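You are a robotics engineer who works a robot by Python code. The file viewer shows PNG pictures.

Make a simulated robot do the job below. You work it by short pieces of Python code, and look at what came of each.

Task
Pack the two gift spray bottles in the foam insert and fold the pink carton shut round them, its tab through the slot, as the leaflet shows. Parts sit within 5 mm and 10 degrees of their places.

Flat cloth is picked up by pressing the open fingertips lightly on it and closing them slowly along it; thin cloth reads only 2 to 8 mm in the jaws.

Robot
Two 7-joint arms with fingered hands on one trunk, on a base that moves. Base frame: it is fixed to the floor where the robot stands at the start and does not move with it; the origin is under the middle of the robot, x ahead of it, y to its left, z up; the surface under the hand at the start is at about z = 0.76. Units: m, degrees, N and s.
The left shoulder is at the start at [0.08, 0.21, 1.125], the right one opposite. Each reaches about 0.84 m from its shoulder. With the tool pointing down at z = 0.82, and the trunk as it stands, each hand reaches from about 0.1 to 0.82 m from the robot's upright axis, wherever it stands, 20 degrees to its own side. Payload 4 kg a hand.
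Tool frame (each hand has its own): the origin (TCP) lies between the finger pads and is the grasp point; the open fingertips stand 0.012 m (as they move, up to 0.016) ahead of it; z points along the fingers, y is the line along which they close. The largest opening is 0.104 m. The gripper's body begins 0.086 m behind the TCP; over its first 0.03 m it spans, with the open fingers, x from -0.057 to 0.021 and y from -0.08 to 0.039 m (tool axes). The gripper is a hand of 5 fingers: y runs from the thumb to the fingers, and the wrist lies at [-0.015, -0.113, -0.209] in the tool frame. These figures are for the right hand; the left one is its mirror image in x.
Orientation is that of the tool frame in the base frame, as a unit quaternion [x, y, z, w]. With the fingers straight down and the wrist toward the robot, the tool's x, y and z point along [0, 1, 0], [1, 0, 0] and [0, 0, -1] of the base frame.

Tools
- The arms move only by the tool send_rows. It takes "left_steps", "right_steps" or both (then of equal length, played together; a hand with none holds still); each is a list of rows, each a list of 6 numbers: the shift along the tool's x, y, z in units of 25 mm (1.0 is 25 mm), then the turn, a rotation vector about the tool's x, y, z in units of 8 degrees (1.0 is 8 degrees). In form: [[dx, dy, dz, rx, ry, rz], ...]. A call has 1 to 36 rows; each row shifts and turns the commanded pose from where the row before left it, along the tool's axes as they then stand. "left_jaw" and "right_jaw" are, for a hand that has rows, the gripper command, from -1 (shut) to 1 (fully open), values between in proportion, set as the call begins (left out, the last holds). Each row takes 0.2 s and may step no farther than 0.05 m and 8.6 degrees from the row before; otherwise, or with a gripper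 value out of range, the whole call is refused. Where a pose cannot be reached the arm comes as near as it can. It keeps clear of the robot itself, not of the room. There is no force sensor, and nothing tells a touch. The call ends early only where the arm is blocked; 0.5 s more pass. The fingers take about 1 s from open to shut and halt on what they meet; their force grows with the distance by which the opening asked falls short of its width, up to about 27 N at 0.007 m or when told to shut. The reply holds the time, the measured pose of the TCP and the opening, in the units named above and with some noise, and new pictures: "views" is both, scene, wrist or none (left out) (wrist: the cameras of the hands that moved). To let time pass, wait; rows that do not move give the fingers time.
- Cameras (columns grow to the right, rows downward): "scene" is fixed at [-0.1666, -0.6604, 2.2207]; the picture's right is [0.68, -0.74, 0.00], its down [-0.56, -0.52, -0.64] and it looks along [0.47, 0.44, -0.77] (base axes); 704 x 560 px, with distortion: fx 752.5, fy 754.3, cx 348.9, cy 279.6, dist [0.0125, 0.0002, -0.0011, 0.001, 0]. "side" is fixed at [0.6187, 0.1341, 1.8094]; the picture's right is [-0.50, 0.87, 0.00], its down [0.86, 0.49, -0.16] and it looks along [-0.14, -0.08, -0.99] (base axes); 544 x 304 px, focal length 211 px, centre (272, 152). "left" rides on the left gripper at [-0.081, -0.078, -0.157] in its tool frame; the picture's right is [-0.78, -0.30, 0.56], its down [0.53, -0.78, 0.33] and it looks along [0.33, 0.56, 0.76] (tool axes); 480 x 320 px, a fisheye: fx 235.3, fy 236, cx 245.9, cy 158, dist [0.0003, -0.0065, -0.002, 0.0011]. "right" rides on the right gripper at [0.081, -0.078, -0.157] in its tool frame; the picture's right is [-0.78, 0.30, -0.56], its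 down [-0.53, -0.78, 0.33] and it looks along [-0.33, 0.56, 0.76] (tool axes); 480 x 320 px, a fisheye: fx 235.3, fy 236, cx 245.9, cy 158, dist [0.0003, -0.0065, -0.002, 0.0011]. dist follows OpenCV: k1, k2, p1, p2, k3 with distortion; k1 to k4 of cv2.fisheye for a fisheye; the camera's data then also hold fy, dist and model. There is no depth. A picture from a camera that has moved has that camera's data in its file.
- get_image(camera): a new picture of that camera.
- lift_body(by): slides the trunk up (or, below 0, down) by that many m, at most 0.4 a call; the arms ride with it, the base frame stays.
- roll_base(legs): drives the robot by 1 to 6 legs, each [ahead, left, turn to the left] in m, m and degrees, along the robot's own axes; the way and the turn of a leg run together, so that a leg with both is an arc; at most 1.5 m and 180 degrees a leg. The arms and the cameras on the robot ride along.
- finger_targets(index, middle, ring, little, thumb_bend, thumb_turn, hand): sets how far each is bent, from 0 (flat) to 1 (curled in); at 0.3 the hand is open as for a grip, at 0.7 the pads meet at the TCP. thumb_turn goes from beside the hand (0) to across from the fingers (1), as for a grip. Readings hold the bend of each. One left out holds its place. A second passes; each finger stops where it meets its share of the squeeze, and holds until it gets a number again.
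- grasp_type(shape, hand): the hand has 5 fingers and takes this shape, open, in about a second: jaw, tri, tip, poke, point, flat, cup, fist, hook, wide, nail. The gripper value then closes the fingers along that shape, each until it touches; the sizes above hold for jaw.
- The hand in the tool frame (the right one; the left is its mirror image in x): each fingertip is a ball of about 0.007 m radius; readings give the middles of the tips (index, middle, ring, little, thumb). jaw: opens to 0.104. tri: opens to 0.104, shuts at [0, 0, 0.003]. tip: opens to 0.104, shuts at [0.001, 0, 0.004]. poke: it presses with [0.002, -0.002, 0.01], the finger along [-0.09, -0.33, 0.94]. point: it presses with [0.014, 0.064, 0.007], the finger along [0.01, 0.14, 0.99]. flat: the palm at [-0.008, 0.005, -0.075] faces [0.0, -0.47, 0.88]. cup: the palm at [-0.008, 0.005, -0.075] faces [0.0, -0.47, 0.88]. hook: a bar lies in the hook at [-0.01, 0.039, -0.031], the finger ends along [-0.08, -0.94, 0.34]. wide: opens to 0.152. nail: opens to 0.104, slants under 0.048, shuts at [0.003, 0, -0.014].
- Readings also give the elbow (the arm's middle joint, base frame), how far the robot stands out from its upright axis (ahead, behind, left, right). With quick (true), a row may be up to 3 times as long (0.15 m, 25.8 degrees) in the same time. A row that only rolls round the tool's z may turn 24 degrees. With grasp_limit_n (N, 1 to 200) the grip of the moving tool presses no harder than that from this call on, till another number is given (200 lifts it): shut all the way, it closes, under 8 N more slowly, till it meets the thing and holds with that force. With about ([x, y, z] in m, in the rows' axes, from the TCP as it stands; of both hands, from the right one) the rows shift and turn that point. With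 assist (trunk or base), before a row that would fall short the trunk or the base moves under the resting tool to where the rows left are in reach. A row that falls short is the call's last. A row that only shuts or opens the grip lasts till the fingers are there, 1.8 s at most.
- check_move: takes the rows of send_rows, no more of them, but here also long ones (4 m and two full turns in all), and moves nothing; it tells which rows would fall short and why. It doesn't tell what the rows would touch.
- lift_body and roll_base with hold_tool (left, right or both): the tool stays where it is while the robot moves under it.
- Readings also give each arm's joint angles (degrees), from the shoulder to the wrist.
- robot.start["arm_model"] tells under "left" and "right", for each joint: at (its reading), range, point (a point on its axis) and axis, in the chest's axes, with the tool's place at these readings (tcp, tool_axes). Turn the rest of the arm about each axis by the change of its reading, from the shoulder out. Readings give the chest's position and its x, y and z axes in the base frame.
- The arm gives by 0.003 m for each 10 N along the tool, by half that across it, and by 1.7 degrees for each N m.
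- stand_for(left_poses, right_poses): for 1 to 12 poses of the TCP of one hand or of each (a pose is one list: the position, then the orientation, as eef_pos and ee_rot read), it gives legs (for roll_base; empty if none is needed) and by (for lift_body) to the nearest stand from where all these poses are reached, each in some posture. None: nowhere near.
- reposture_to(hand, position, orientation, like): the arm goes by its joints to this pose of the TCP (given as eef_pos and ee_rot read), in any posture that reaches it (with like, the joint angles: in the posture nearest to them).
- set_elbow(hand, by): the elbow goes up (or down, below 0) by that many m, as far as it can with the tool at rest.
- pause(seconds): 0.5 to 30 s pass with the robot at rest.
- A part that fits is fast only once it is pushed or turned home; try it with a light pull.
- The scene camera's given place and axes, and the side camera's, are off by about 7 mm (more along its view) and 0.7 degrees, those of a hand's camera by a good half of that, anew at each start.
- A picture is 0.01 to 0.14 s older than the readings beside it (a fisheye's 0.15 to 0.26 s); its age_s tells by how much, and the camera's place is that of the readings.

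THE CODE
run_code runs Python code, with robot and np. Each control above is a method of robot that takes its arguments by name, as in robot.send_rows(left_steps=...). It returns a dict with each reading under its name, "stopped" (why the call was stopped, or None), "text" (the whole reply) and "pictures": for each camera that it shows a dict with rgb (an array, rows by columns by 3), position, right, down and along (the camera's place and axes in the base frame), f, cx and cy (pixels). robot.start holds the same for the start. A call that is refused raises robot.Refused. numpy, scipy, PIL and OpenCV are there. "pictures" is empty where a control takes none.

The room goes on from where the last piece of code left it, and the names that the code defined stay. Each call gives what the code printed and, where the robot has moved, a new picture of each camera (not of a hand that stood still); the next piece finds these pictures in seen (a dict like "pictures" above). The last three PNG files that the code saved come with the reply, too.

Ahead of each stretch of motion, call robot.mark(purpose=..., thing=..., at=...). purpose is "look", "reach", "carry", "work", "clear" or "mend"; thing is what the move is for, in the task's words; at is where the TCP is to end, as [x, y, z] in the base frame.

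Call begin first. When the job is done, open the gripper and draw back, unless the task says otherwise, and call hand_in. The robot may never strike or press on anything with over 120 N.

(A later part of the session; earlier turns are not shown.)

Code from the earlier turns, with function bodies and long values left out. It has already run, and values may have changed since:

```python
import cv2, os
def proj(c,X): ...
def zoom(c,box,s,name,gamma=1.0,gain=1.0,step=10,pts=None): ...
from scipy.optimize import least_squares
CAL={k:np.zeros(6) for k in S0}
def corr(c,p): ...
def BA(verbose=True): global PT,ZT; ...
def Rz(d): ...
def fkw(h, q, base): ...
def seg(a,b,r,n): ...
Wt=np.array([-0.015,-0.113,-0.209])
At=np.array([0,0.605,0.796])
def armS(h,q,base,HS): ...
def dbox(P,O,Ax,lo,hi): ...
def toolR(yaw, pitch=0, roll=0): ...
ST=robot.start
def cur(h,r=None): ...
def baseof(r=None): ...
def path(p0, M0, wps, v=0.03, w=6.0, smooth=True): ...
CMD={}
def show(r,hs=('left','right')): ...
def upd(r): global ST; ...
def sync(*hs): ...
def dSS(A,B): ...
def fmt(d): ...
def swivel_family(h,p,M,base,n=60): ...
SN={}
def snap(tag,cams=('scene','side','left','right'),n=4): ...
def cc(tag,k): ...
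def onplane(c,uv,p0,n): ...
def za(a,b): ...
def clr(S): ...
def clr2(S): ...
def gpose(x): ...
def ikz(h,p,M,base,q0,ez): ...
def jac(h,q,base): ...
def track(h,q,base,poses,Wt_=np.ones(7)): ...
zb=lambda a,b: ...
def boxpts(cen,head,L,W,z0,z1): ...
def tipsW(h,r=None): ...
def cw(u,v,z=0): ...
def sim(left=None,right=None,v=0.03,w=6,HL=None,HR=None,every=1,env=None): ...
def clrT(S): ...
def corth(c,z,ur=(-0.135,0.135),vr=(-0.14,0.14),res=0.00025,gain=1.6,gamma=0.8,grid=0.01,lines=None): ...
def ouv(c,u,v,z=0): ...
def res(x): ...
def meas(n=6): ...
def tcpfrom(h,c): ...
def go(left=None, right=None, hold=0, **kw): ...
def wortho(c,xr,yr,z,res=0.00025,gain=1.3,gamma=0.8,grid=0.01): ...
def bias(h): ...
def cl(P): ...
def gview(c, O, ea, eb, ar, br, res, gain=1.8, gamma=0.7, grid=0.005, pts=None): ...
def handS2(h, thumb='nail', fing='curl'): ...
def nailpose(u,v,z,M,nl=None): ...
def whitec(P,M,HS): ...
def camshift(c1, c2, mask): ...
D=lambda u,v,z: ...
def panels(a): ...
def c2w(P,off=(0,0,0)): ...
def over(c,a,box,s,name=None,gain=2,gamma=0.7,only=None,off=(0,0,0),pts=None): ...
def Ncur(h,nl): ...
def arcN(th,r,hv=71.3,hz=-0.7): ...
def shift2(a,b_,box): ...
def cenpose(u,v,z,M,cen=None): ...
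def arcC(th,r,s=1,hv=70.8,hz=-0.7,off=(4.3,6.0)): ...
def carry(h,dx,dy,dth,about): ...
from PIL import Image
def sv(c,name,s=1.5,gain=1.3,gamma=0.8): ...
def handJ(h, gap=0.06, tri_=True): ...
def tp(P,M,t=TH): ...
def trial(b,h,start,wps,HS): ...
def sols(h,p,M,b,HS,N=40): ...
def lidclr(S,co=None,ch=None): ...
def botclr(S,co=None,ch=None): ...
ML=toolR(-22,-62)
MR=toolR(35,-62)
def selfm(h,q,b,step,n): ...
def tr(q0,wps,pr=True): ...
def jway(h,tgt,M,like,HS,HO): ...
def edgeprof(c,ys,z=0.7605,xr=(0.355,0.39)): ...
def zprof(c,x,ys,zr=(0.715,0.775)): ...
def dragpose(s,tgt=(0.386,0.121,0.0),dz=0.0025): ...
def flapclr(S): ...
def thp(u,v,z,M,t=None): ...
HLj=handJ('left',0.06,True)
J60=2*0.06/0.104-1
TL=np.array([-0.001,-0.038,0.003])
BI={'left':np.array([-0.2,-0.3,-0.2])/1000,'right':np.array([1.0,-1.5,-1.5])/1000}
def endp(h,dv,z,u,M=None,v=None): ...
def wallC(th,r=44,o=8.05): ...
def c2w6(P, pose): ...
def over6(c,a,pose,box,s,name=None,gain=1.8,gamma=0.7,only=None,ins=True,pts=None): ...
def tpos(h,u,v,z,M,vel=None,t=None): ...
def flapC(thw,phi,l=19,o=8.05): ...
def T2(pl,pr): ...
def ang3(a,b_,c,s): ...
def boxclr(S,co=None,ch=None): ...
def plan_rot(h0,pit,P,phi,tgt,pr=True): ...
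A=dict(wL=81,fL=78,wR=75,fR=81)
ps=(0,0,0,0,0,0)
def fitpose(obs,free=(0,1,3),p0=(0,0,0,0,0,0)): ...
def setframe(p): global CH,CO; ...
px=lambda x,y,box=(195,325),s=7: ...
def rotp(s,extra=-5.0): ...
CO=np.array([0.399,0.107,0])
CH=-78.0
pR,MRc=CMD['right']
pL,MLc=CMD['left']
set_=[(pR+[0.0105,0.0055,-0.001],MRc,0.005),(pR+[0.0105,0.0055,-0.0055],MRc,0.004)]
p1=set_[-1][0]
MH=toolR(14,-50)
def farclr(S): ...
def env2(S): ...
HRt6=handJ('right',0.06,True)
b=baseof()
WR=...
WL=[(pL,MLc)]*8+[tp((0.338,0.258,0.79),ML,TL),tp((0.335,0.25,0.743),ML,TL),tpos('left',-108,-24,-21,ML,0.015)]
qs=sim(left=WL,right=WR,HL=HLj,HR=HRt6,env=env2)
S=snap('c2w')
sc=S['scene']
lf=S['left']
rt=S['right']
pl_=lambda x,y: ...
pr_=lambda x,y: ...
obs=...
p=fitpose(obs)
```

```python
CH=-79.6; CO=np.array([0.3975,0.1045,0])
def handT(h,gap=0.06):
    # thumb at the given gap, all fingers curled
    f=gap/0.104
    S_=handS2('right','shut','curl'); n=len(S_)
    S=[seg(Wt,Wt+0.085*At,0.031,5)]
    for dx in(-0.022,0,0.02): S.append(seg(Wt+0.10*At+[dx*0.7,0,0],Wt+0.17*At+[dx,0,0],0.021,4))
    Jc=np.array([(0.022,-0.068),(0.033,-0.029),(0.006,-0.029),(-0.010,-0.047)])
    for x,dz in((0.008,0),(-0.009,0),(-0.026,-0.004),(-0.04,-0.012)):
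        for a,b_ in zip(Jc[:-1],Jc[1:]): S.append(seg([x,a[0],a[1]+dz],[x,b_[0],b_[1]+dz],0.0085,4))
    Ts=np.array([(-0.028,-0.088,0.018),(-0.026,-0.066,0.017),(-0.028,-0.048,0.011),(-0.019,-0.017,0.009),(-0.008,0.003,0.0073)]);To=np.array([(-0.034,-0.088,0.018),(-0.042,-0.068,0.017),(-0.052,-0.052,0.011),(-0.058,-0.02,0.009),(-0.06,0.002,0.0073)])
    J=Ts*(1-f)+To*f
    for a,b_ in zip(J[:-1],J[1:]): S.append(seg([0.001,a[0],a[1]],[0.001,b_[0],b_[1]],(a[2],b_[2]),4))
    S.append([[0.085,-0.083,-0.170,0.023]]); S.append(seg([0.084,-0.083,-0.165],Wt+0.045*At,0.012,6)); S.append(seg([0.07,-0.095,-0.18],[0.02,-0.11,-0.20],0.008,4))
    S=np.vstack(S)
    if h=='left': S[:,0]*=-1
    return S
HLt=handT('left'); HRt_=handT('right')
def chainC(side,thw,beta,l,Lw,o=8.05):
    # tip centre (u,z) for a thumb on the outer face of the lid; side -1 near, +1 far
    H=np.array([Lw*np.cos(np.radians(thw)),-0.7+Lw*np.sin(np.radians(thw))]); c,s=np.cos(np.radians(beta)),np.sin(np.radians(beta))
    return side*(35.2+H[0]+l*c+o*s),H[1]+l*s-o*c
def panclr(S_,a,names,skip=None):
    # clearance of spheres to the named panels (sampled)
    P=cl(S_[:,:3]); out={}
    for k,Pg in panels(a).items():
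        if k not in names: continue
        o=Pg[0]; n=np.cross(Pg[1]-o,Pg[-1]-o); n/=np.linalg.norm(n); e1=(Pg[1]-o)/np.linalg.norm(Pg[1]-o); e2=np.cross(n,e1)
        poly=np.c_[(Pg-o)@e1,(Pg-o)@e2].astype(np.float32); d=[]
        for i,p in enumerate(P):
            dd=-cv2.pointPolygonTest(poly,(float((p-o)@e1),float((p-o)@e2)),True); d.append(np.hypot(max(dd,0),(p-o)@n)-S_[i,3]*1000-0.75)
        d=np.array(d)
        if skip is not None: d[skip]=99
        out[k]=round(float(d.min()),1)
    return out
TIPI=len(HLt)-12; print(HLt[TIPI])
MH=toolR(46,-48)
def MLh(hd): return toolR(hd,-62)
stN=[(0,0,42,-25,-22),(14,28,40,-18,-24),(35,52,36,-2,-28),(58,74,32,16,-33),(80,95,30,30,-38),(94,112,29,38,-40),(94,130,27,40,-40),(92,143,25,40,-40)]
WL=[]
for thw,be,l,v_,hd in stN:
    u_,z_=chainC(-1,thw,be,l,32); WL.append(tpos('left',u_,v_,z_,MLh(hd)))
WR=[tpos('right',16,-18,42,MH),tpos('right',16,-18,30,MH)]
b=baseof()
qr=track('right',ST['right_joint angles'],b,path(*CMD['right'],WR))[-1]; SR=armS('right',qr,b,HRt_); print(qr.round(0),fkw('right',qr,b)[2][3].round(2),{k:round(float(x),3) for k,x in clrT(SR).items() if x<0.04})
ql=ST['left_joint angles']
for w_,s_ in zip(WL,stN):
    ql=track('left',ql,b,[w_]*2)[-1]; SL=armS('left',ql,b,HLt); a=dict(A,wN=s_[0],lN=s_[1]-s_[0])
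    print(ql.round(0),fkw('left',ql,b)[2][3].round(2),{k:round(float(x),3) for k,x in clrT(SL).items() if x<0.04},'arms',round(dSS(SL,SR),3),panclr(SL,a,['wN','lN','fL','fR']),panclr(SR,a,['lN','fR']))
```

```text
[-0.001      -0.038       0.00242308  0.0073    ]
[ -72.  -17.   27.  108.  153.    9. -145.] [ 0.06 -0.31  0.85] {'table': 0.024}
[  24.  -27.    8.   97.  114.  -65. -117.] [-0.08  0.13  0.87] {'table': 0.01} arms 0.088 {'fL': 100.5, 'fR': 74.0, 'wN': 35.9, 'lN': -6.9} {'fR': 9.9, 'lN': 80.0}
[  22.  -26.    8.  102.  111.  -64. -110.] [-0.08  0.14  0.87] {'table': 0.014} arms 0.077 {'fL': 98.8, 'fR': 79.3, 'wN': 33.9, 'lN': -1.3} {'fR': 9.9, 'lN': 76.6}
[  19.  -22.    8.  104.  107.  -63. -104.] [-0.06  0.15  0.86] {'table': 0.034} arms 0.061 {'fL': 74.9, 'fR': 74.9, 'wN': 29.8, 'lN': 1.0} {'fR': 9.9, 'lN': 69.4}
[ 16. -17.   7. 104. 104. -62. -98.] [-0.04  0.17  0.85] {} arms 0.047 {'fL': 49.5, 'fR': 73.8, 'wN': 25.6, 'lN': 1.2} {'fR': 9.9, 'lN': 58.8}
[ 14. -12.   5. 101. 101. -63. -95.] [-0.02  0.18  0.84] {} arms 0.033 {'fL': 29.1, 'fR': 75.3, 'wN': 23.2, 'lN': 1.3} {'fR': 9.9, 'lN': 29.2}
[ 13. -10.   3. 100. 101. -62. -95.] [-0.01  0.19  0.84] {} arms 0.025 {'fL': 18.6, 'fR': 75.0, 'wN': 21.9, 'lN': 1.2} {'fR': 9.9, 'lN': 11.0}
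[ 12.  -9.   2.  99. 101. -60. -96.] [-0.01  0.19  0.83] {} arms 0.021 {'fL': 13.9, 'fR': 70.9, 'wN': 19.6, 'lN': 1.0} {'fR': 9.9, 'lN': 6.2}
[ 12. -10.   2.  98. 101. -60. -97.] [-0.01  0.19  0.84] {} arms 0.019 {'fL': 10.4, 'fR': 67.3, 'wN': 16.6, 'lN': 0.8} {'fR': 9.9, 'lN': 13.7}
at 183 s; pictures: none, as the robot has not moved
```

```python
def closest(Sa,Sb):
    d=np.linalg.norm(Sa[:,None,:3]-Sb[None,:,:3],axis=2)-Sa[:,None,3]-Sb[None,:,3]; i,j=np.unravel_index(d.argmin(),d.shape); return round(d.min(),3),cl(Sa[i,:3]).round(0),cl(Sb[j,:3]).round(0)
for dz in(0.06,0.09):
  b=baseof()+[0,0,0,dz]; print('chest',b[3])
  MH=toolR(48,-54)
  q0=ST['right_joint angles']
  for s in np.linspace(0,1,7)[1:]: q0=track('right',q0,baseof()+[0,0,0,dz*s],[CMD['right']])[-1]
  WR=[tpos('right',16,-18,42,MH),tpos('right',16,-18,30,MH)]
  qr=track('right',q0,b,path(*CMD['right'],WR))[-1]; SR=armS('right',qr,b,HRt_); print(q0.round(0),qr.round(0),fkw('right',qr,b)[2][3].round(2))
  q2=qr
  for w_ in([tpos('right',70,-90,30,MR)],[tpos('right',85,-64,-14,MR)],[tpos('right',100,0,30,MR)],[tpos('right',50,0,80,MR)],[tpos('right',15,0,42,MR)]):
      q2=track('right',q2,b,path(*fkw('right',q2,b)[:2],w_))[-1]; print('   ',q2.round(0),fkw('right',q2,b)[2][3].round(2),{k:round(float(x),3) for k,x in clrT(armS('right',q2,b,HRt_)).items() if x<0.04})
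  ql=ST['left_joint angles']
  for w_,s_ in zip(WL,stN):
    ql=track('left',ql,b,[w_]*3)[-1]; SL=armS('left',ql,b,HLt)
    print(ql.round(0),fkw('left',ql,b)[2][3].round(2),closest(SL,SR))
```

```text
chest 1.1875
[-56.  -4.  -3.  89.  90.  50. -87.] [-88. -21.  35.  93.  43.  18. -29.] [ 0.09 -0.33  0.91]
    [-69. -32.   6.  95.  51.  49. -41.] [ 0.05 -0.38  0.94] {}
    [-75. -28.  13.  84.  46.  51. -31.] [ 0.07 -0.36  0.93] {'power': 0.033, 'table': 0.013}
    [-79. -27.  29.  90.  43.  37. -27.] [ 0.07 -0.36  0.93] {'power': 0.004, 'table': 0.024}
    [-70. -21.  22.  98.  51.  27. -43.] [ 0.06 -0.33  0.91] {}
    [-73. -15.  20.  88.  49.  34. -42.] [ 0.07 -0.3   0.9 ] {'table': 0.036}
[  25.  -23.    7.   83.  117.  -70. -127.] [-0.06  0.14  0.92] (np.float64(0.092), array([-101.,  -24.,   69.]), array([ -1.,  -9., 107.]))
[  23.  -23.    7.   88.  115.  -68. -121.] [-0.06  0.14  0.92] (np.float64(0.081), array([-98., -17.,  96.]), array([ -1.,  -9., 107.]))
[  21.  -20.    7.   91.  111.  -66. -115.] [-0.05  0.15  0.91] (np.float64(0.066), array([-82.,  -2., 118.]), array([ -1.,  -9., 107.]))
[  18.  -16.    5.   91.  108.  -66. -110.] [-0.04  0.17  0.9 ] (np.float64(0.052), array([-64.,  12., 124.]), array([ -1.,  -9., 107.]))
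[  16.  -11.    3.   90.  106.  -66. -107.] [-0.02  0.18  0.9 ] (np.float64(0.04), array([-48.,  20., 115.]), array([ -1.,  -9., 107.]))
[  15.   -9.    2.   88.  106.  -65. -107.] [-0.01  0.19  0.89] (np.float64(0.033), array([-32.,  28., 115.]), array([ -1.,  -9., 107.]))
[  14.   -9.    0.   87.  107.  -63. -108.] [-0.01  0.19  0.89] (np.float64(0.029), array([-30.,  25., 109.]), array([ -1.,  -9., 107.]))
[  14.   -9.   -0.   86.  107.  -63. -109.] [-0.01  0.19  0.89] (np.float64(0.027), array([-27.,  25., 104.]), array([ -1.,  -9., 107.]))
chest 1.2175
[-56.  -3.  -2.  83.  86.  50. -79.] [-87. -20.  34.  86.  33.  22. -20.] [ 0.09 -0.33  0.94]
    [-67. -30.   5.  88.  45.  51. -36.] [ 0.05 -0.37  0.97] {}
    [-72. -25.  13.  76.  40.  54. -26.] [ 0.06 -0.35  0.95] {'power': 0.033, 'table': 0.013}
    [-77. -24.  28.  82.  36.  40. -20.] [ 0.07 -0.34  0.95] {'power': 0.004, 'table': 0.024}
    [-69. -19.  20.  92.  44.  31. -35.] [ 0.06 -0.32  0.94] {}
    [-71. -13.  19.  81.  42.  37. -35.] [ 0.07 -0.29  0.93] {'table': 0.036}
[  25.  -20.    7.   75.  118.  -72. -131.] [-0.05  0.15  0.94] (np.float64(0.092), array([-101.,  -24.,   69.]), array([ -1.,  -9., 107.]))
[  24.  -21.    7.   81.  116.  -71. -126.] [-0.05  0.15  0.94] (np.float64(0.081), array([-98., -17.,  96.]), array([ -1.,  -9., 107.]))
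[  21.  -18.    6.   84.  113.  -69. -120.] [-0.04  0.16  0.94] (np.float64(0.066), array([-82.,  -2., 118.]), array([ -1.,  -9., 107.]))
[  19.  -14.    5.   85.  110.  -68. -116.] [-0.03  0.17  0.93] (np.float64(0.052), array([-64.,  12., 124.]), array([ -1.,  -9., 107.]))
[  17.  -10.    3.   83.  108.  -68. -113.] [-0.01  0.18  0.93] (np.float64(0.04), array([-48.,  20., 115.]), array([ -1.,  -9., 107.]))
[  16.   -8.    1.   81.  108.  -66. -113.] [-0.    0.19  0.92] (np.float64(0.033), array([-32.,  28., 115.]), array([ -1.,  -9., 107.]))
[  15.   -8.   -0.   80.  109.  -65. -114.] [-0.    0.19  0.92] (np.float64(0.029), array([-30.,  25., 109.]), array([ -1.,  -9., 107.]))
[  15.   -8.   -1.   79.  110.  -65. -115.] [-0.    0.19  0.92] (np.float64(0.027), array([-27.,  25., 104.]), array([ -1.,  -9., 107.]))
at 183 s; pictures: none, as the robot has not moved
```

```python
robot.mark(purpose='reach',thing='gift spray bottles',at=list(map(float,tpos('right',16,-18,30,MH)[0])))
r=upd(robot.lift_body(by=0.075,hold_tool='both')); show(r); sync('left','right')
r=upd(robot.finger_targets(index=0.93,middle=0.93,hand='right')); print(r['right_fingertips'])
BI['right']=np.array([0.2,-0.5,-0.5])/1000
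MH=toolR(48,-54)
WR=[tpos('right',16.5,-18,39,MH)]
r=go(right=WR,w=7,hold=2)
print(ST['right_fingertips'][4],cl(tipsW('right'))[4].round(1))
S=snap('c2x')
over6(S['right'],A,ps,(40,100,320,320),3.7,'b.png',ins=True)
over6(S['left'],A,ps,(220,40,480,260),4,'a.png',only=['wL','wR','fL','fR','lN','wN','lN1'],ins=False)
```

```text
t 184.2 stopped None base [ 0.    -0.008  5.641  1.198]
left [0.3663, 0.2041, 0.7716] [0.71, 0.48, 0.289, 0.427] gap 0.0614 q [24.0, -21.0, 8.1, 76.0, 118.5, -72.4, -131.0] elbow [-0.0504, 0.1433, 0.9257]
right [0.4324, 0.0993, 0.839] [0.558, 0.715, 0.333, 0.26] gap 0.0591 q [-58.7, -3.7, -0.8, 87.2, 88.4, 51.1, -84.0] elbow [0.0799, -0.2453, 0.8982]
[[0.0048, -0.0106, -0.0109], [-0.0103, -0.0061, -0.0158], [-0.025, -0.0063, -0.0549], [-0.0358, -0.009, -0.062], [0.0002, -0.0377, 0.003]]
right 7 rows; err mm [-0.5  0.4  1.1] deg [-0.1  0.1  0.2]
t 187.4 stopped None base [ 0.    -0.008  5.641  1.198]
right [0.3954, 0.1007, 0.8354] [0.318, 0.833, 0.423, 0.162] gap 0.0354 q [-84.4, -21.2, 32.5, 92.9, 39.5, 17.8, -27.0] elbow [0.0877, -0.3351, 0.9259]
[0.0002, -0.0377, 0.003] [ 15.4 -18.5  40.9]
at 187 s; pictures: scene, right, side, b.png, a.png
```

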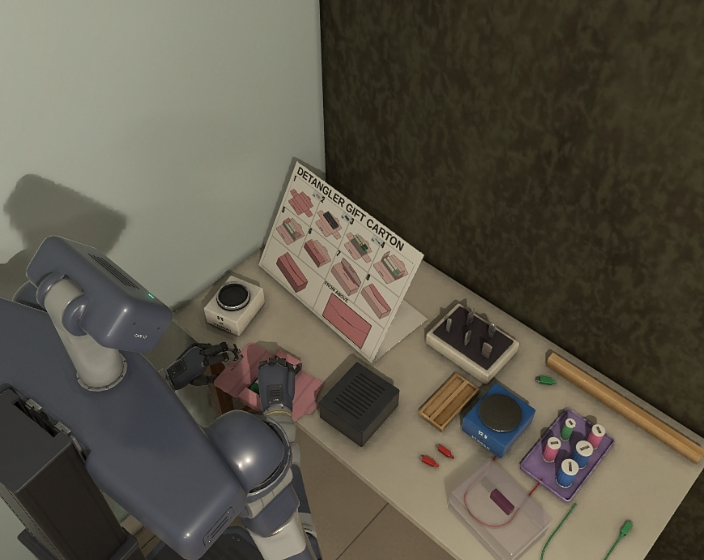

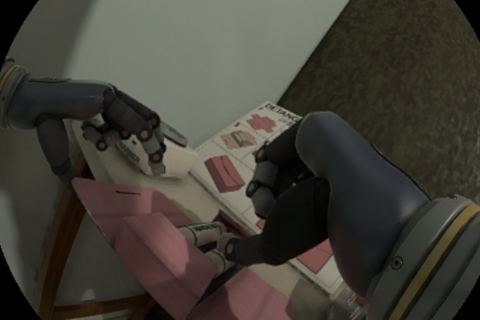

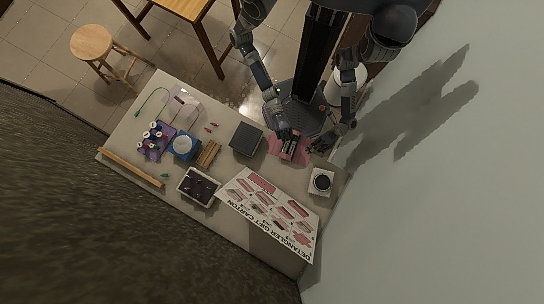

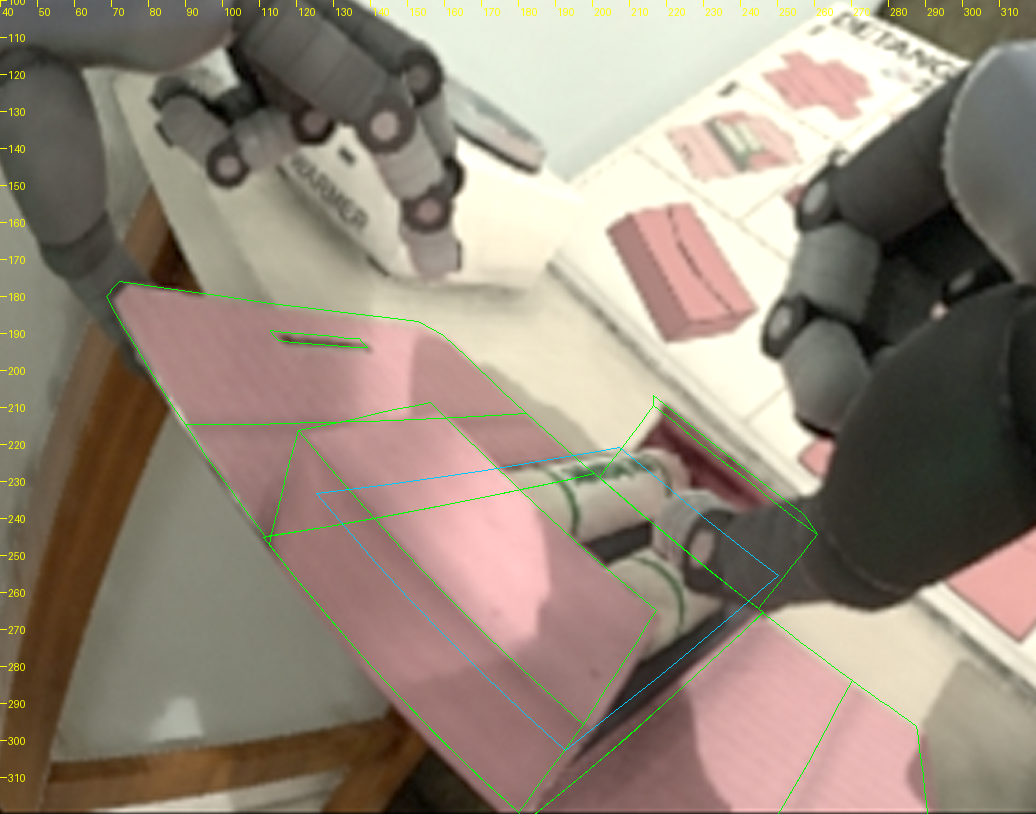

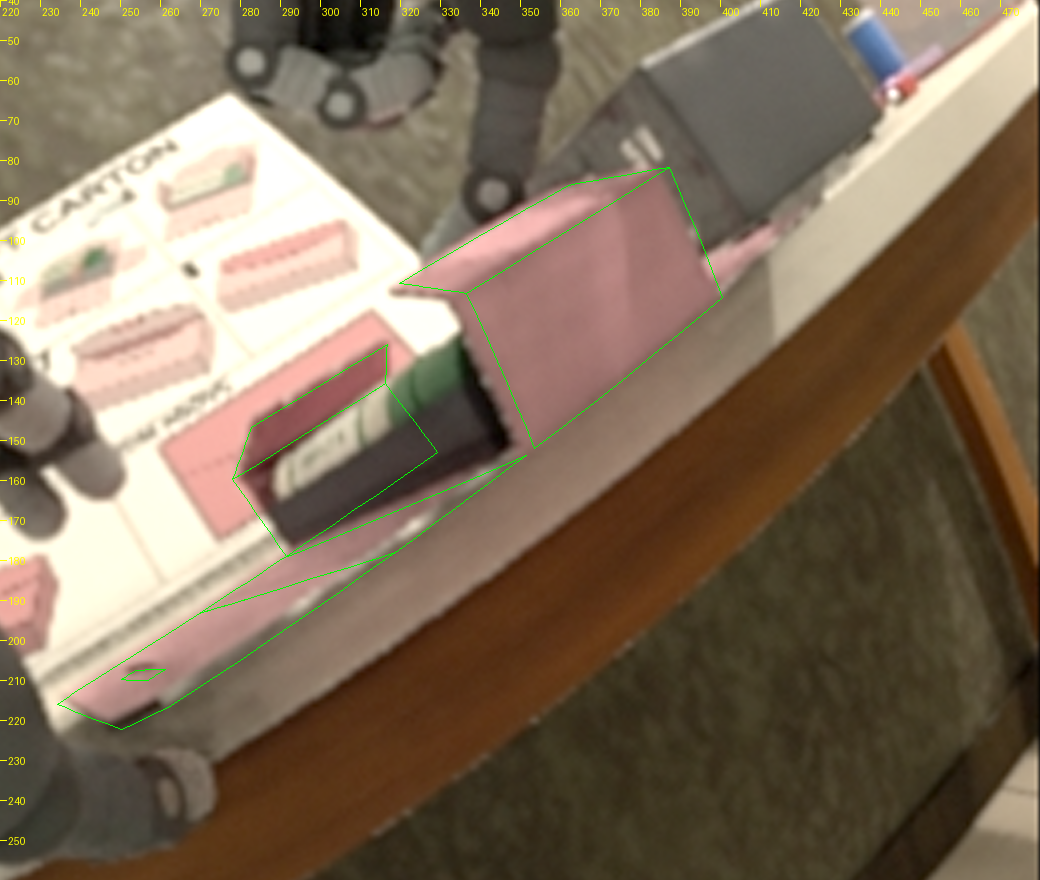

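```python
print(ST['right_fingertips'])
pR,MRc=CMD['right']; du=Rz(CH)@[0.001,0,0]
robot.mark(purpose='work',thing='slot wall and slot lid of the pink carton',at=list(map(float,WL[-1][0])))
r=go(right=[(pR+du+[0,0,-0.008],MRc),(pR+du+[0,0,-0.0143],MRc,0.0035)],quiet=True)
print(ST['right_fingertips'][4],cl(tipsW('right'))[4].round(1))
r=upd(robot.finger_targets(index=0.93,middle=0.93,hand='left')); print(r['left_fingertips'])
BI['left']=np.array([-0.7,-0.8,-0.3])/1000
WL=[]
for (thw,be,l,v_,hd),vel in zip(stN[:6],(0.01,0.013,0.016,0.016,0.014,0.01)):
    u_,z_=chainC(-1,thw,be,l,32); WL.append(tpos('left',u_,v_,z_-(4 if thw==0 else 0),MLh(hd),vel))
r=go(left=WL,hold=2)
for h in('left','right'): print(h,ST[h+'_fingertips'],cl(tipsW(h))[4].round(1))
S=snap('c2y')
a=dict(A,wN=92,lN=20)
over6(S['right'],a,ps,(40,80,320,320),3.5,'b.png',only=['wN','lN','lN1','fR','wR','wF'],ins=False)
over6(S['left'],a,ps,(200,120,480,320),3.8,'a.png',only=['wN','lN','lN1','fR','wR','wF'],ins=False)
```

```text
[[0.004, -0.0153, -0.0419], [-0.0087, -0.0129, -0.045], [-0.025, -0.0063, -0.0549], [-0.0358, -0.009, -0.062], [0.0002, -0.0377, 0.003]]
right 3 rows; err mm [-1.  -0.4  4. ] deg [0.  0.  0.2]
[-0.0004, -0.0334, 0.0029] [ 16.  -16.8  33. ]
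[[-0.0051, -0.0097, -0.0102], [0.0102, -0.0074, -0.0149], [0.0243, -0.0067, -0.055], [0.0368, -0.0083, -0.0619], [-0.0008, -0.0375, 0.0023]]
left 15 rows; err mm [-0.1 -0.7  5. ] deg [ 0.1  0.1 -0.2]
t 192.5 stopped None base [ 1.000e-03 -8.000e-03  5.641e+00  1.199e+00]
left [0.4424, 0.1315, 0.8637] [0.778, 0.361, 0.216, 0.466] gap 0.0396 q [14.3, -9.4, 2.0, 87.0, 106.2, -65.3, -108.1] elbow [-0.0065, 0.1839, 0.9057]
left [[-0.0034, -0.0137, -0.0446], [0.0087, -0.0127, -0.0452], [0.0243, -0.0067, -0.055], [0.0368, -0.0083, -0.0619], [0.0011, -0.0389, 0.004]] [-30.6  40.5  65.2]
right [[0.0041, -0.014, -0.0443], [-0.0087, -0.0129, -0.045], [-0.025, -0.0063, -0.0549], [-0.0358, -0.009, -0.062], [-0.0013, -0.0334, 0.0025]] [ 16.5 -16.   31.8]
at 193 s; pictures: scene, right, left, side, b.png, a.png
```

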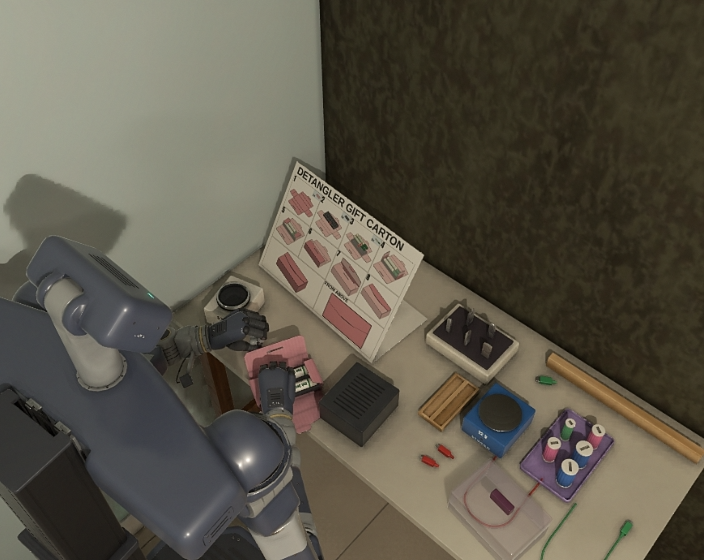

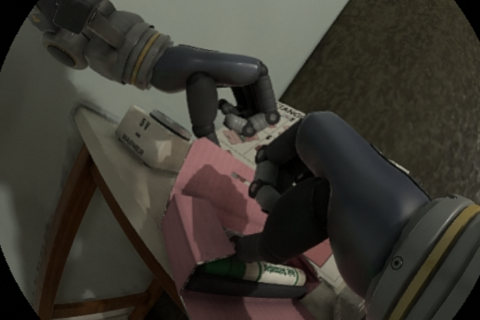

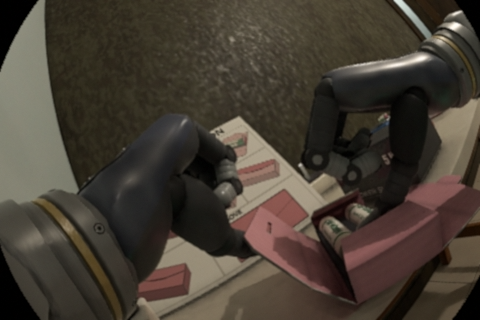

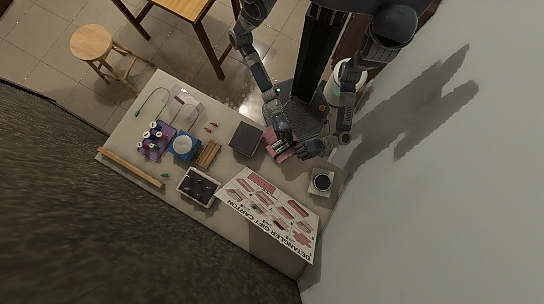

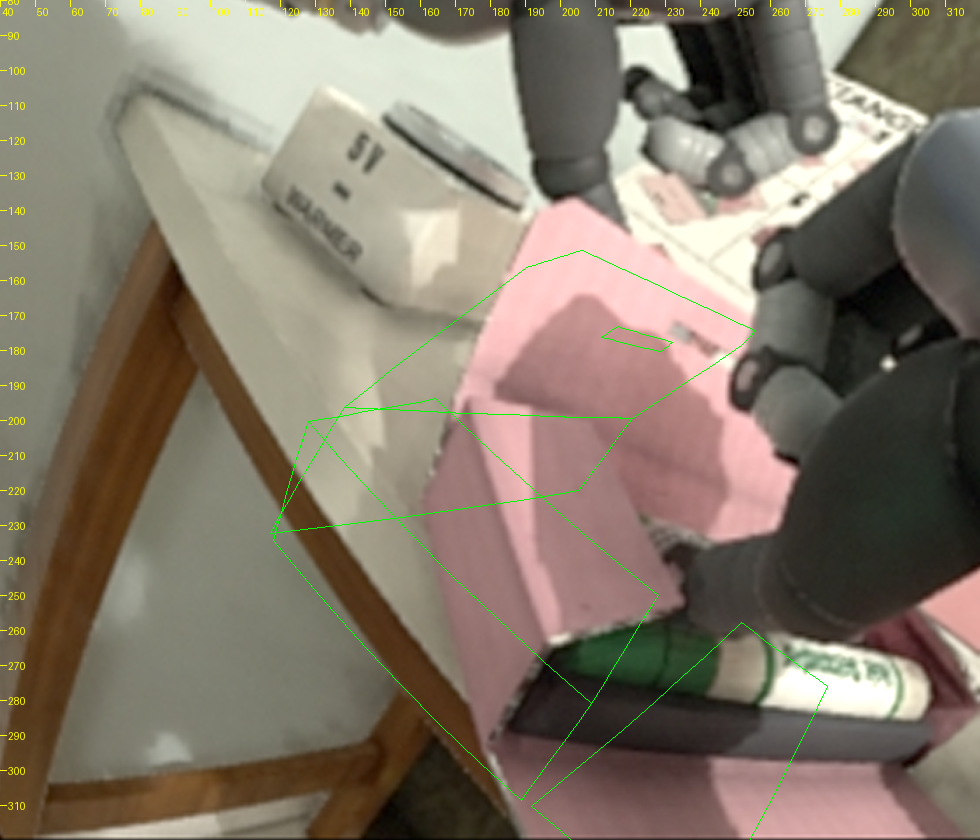

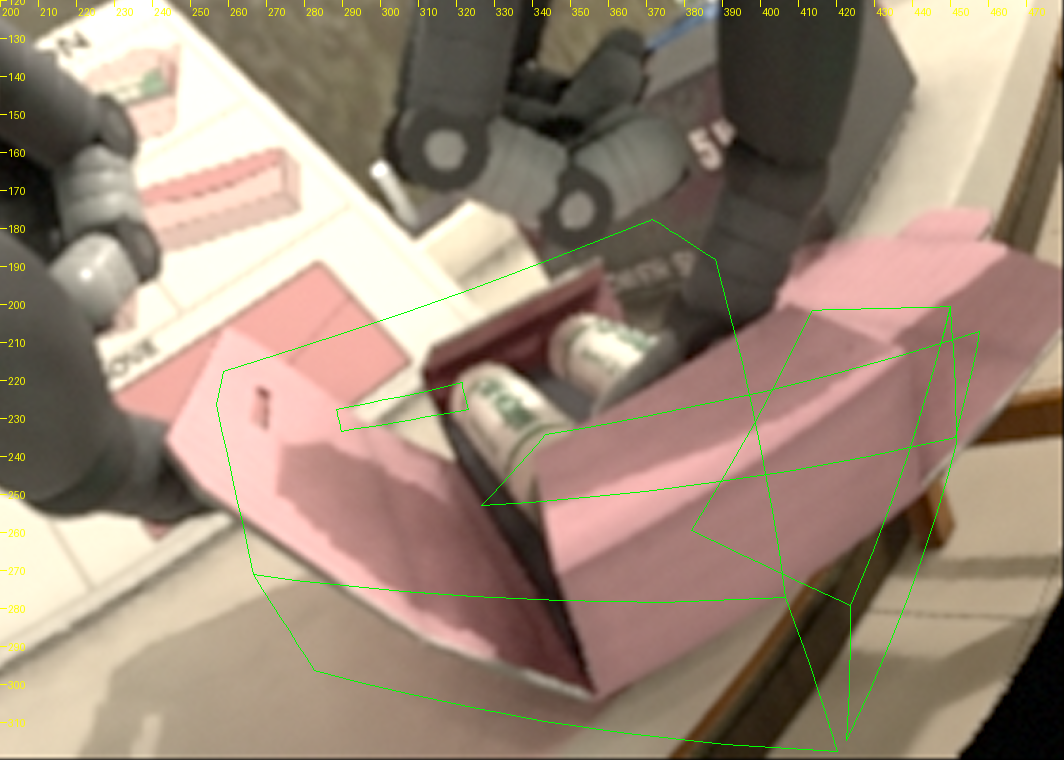

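```python
zoom(S['scene'],(215,310,345,445),7,'c.png',gain=1.3,gamma=0.7)
zoom(S['side'],(245,115,335,190),10,'b.png',gain=1.3,gamma=0.7)
```

```text
at 193 s; pictures: c.png, b.png
```

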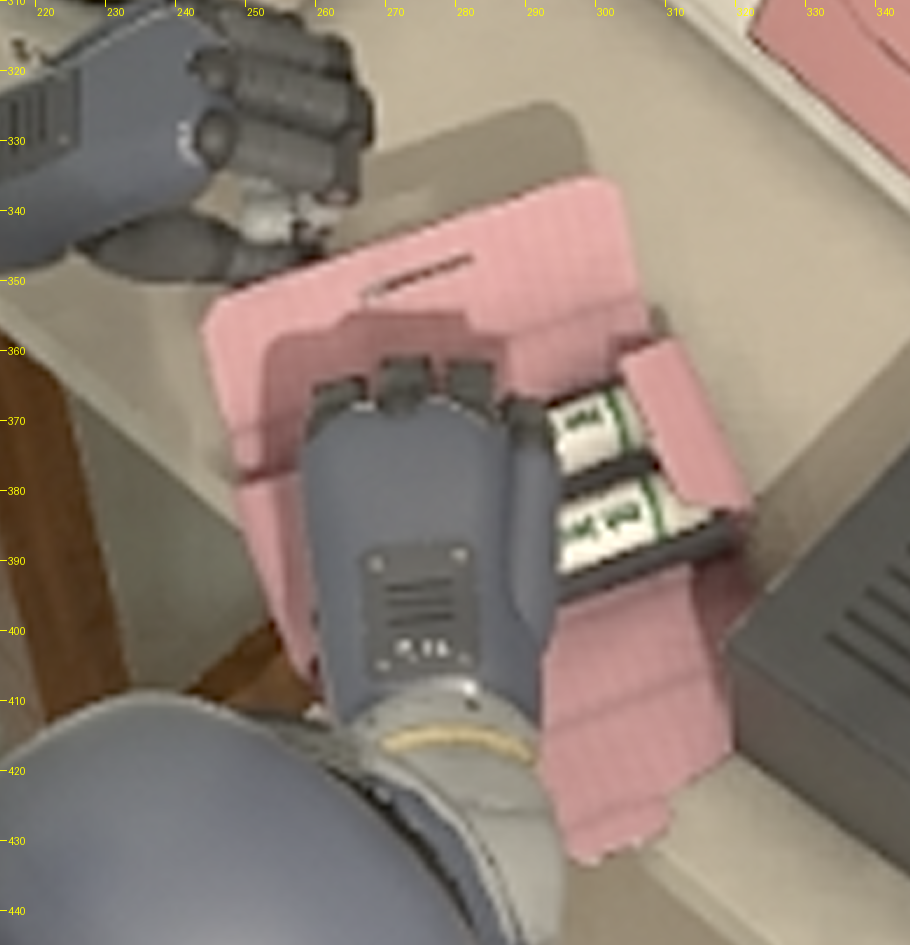

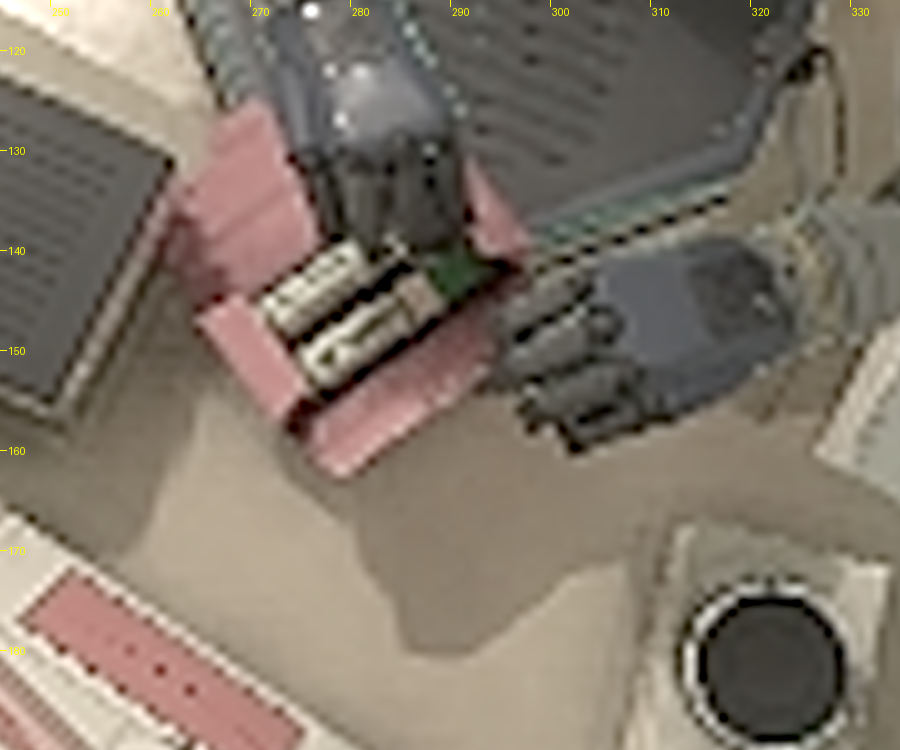

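```python
sc=S['scene']; lf=S['left']; rt=S['right']; ps_=lambda x,y:px(x,y,(215,310),7); pl_=lambda x,y:px(x,y,(200,120),3.8); pr_=lambda x,y:px(x,y,(40,80),3.5)
obs=[(sc,(120.3,-13,0),ps_(585,863)),(sc,(95.2,70.6,0),ps_(735,752)),(sc,(105.8,17,0),ps_(665,803)),
     (lf,(-35.2,-72,-0.7),pl_(595,697)),(rt,(35.2,-72,-0.7),pr_(490,745)),(rt,(35.2,71.2,0),pr_(925,765))]
p=fitpose(obs,p0=(0,0,0,-40,0,0)); p2=fitpose(obs,free=(0,1,2,3,4,5),p0=(0,0,0,-40,0,0)); setframe(p)
def lidpt(side,thw,rel,l,v,Lw):
    H=np.array([Lw*np.cos(np.radians(thw)),-0.7+Lw*np.sin(np.radians(thw))]); be=np.radians(thw+rel)
    return np.array([side*(35.2+H[0]+l*np.cos(be)),v,H[1]+l*np.sin(be)])
ob2=[(sc,35.2,-19.4,ps_(368,294)),(sc,35.2,18.6,ps_(472,259)),(sc,51.5,-64,ps_(218,298)),(sc,51.5,63,ps_(595,176)),(lf,44,-71.4,pl_(167,437)),(lf,0,-71.4,pl_(420,632)),(rt,51.5,-64,pr_(575,197))]
s_=least_squares(lambda x:np.concatenate([proj(c,c2w6(lidpt(-1,x[0],x[1],l,v,32),np.zeros(6)))-np.array(uv) for c,l,v,uv in ob2]),[50,15]); print(s_.x.round(1),s_.fun.round(1))
a=dict(A,wN=s_.x[0],lN=s_.x[1])
for h in('left','right'): print(h,cl(tipsW(h))[4].round(1))
print('far lid corner',cw(0.0952,0.0706).round(4),'tab',cw(0.113,0).round(4))
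over6(S['right'],a,ps,(100,100,340,320),4,'b.png',ins=True)
over6(S['left'],a,ps,(220,140,480,320),4,'a.png',ins=False)
over6(S['scene'],a,ps,(215,310,345,445),7,'c.png',gain=1.3)
```

```text
fit [ 39.1  12.5   0.  -38.4   0.    0. ] res [ 0.   1.4 11.2 -3.8 -0.3  0.2  0.3  6.2 -0.  -0.5  0.4  6. ]
fit [ 36.1   8.1   7.6 -36.6   5.3   0.7] res [-0.5  2.5 10.  -4.2 -1.2  0.7  1.  -0.4 -2.2 -2.2  0.3  1.2]
CO [0.4168 0.0683 0.    ] CH -118.03
[64.1  3.8] [ 2.8  2.1  4.1  2.4  3.7  1.1  4.   2.8 19.8 19.   9.3  4.6  0.9  9.9]
left [-72.  -21.4  65.2]
right [ -0.  -36.4  31.8]
far lid corner [ 0.4344 -0.0489  0.7623] tab [ 0.3638 -0.0314  0.7623]
at 193 s; pictures: b.png, a.png, c.png
```

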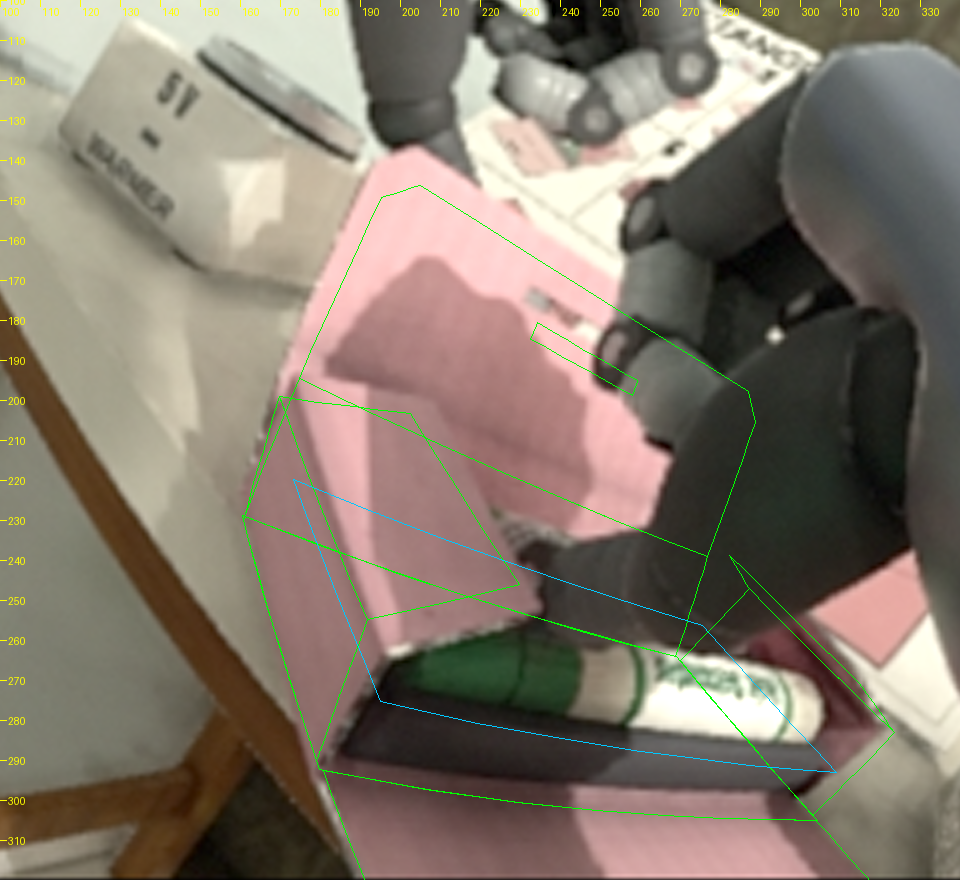

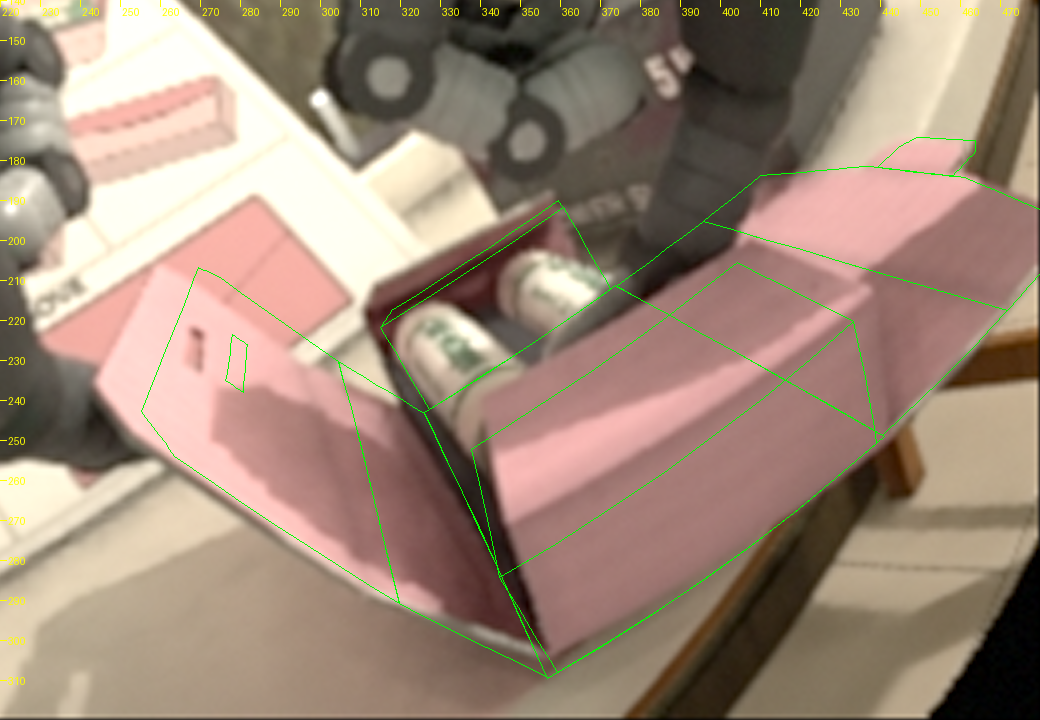

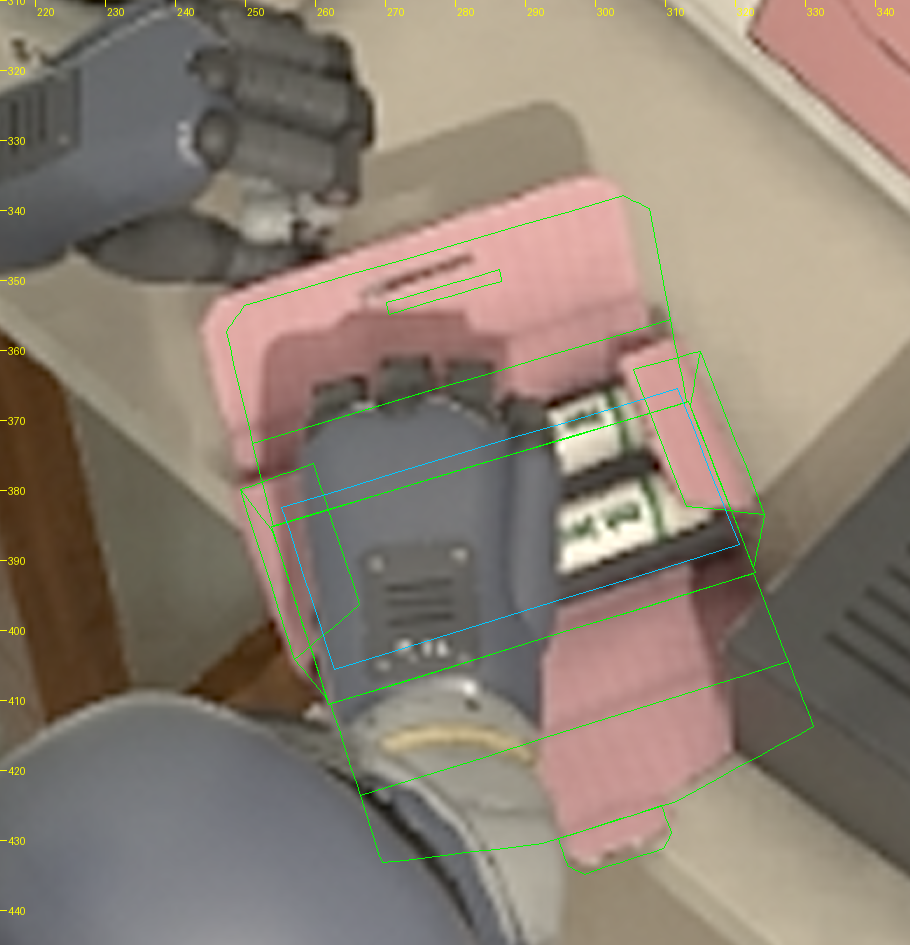

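```python
s0=corr(SN['c2x']['scene'],CAL['scene'])
I0=zoom(s0,(300,350,410,455),5,None,gain=1.6,gamma=0.7); I1=zoom(sc,(300,350,410,455),5,None,gain=1.6,gamma=0.7)
Image.fromarray(np.hstack([np.array(I0),np.array(I1)])).save('a.png')
pl2=lambda x,y:px(x,y,(220,140),4); pr2=lambda x,y:px(x,y,(100,100),4)
def model(x):
    pose=x[:6]; thw,rel,wF=x[6:9]
    P=[(sc,lidpt(-1,thw,rel,35.2,-19.4,32),ps_(368,294)),(sc,lidpt(-1,thw,rel,35.2,18.6,32),ps_(472,259)),(sc,lidpt(-1,thw,rel,51.5,-64,32),ps_(218,298)),(sc,lidpt(-1,thw,rel,51.5,63,32),ps_(595,176)),
       (sc,lidpt(-1,thw,rel,44,70.6,32),ps_(620,197)),(sc,lidpt(-1,thw,rel,0,70.6,32),ps_(643,295)),
       (lf,lidpt(-1,thw,rel,44,-71.4,32),pl2(96,385)),(lf,lidpt(-1,thw,rel,51.5,63,32),pl2(160,264)),(lf,lidpt(-1,thw,rel,35.2,-19.4,32),pl2(195,368)),(lf,lidpt(-1,thw,rel,35.2,18.6,32),pl2(197,328)),(rt,lidpt(-1,thw,rel,51.5,-64,32),pr2(420,146)),(rt,lidpt(-1,thw,rel,35.2,-19.4,32),pr2(527,293)),
       (lf,(-35.2,-72,-0.7),pl2(548,655)),(rt,(35.2,-72,-0.7),pr2(320,772)),(rt,(35.2,71.2,0),pr2(812,793)),
       (sc,lidpt(1,wF,0,50,-13,35),ps_(580,863)),(sc,lidpt(1,wF,0,35.6,17,35),ps_(665,803)),(lf,lidpt(1,wF,0,50,-13,35),pl2(975,143))]
    return np.concatenate([proj(c,c2w6(np.array(Pt,float),pose))-np.array(uv) for c,Pt,uv in P])
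s_=least_squares(model,[0,0,0,0,0,0,55,10,0]); print(s_.x.round(1),s_.fun.round(1))
pose=s_.x[:6]; a=dict(A,wN=s_.x[6],lN=s_.x[7],wF=s_.x[8])
print('corner',c2w6(lidpt(1,s_.x[8],0,25,70.6,35),pose).round(4),'centre',c2w6(np.zeros(3),pose).round(4))
over6(S['right'],a,pose,(100,100,340,320),4,'b.png',ins=True)
over6(S['scene'],a,pose,(215,310,345,445),7,'c.png',gain=1.3)
```

```text
[-0.9 -5.   6.9  2.6  6.7 -1.7 53.6  4.8  4.5] [-0.6 -0.8  0.5 -0.8  0.3 -1.6  0.2 -1.   0.3 -2.1  0.2  0.3  6.7  6.6
 -0.1  0.2 -0.4 -1.3  1.1 -0.4  1.2 -4.1  1.6 -2.7 -1.3 -3.8 -0.1 -3.9
 -2.4  2.9  0.9  1.1 -0.7 -0.4 -0.9  0.1]
corner [ 0.4361 -0.0443  0.7599] centre [0.4129 0.0715 0.7692]
at 193 s; pictures: a.png, b.png, c.png
```

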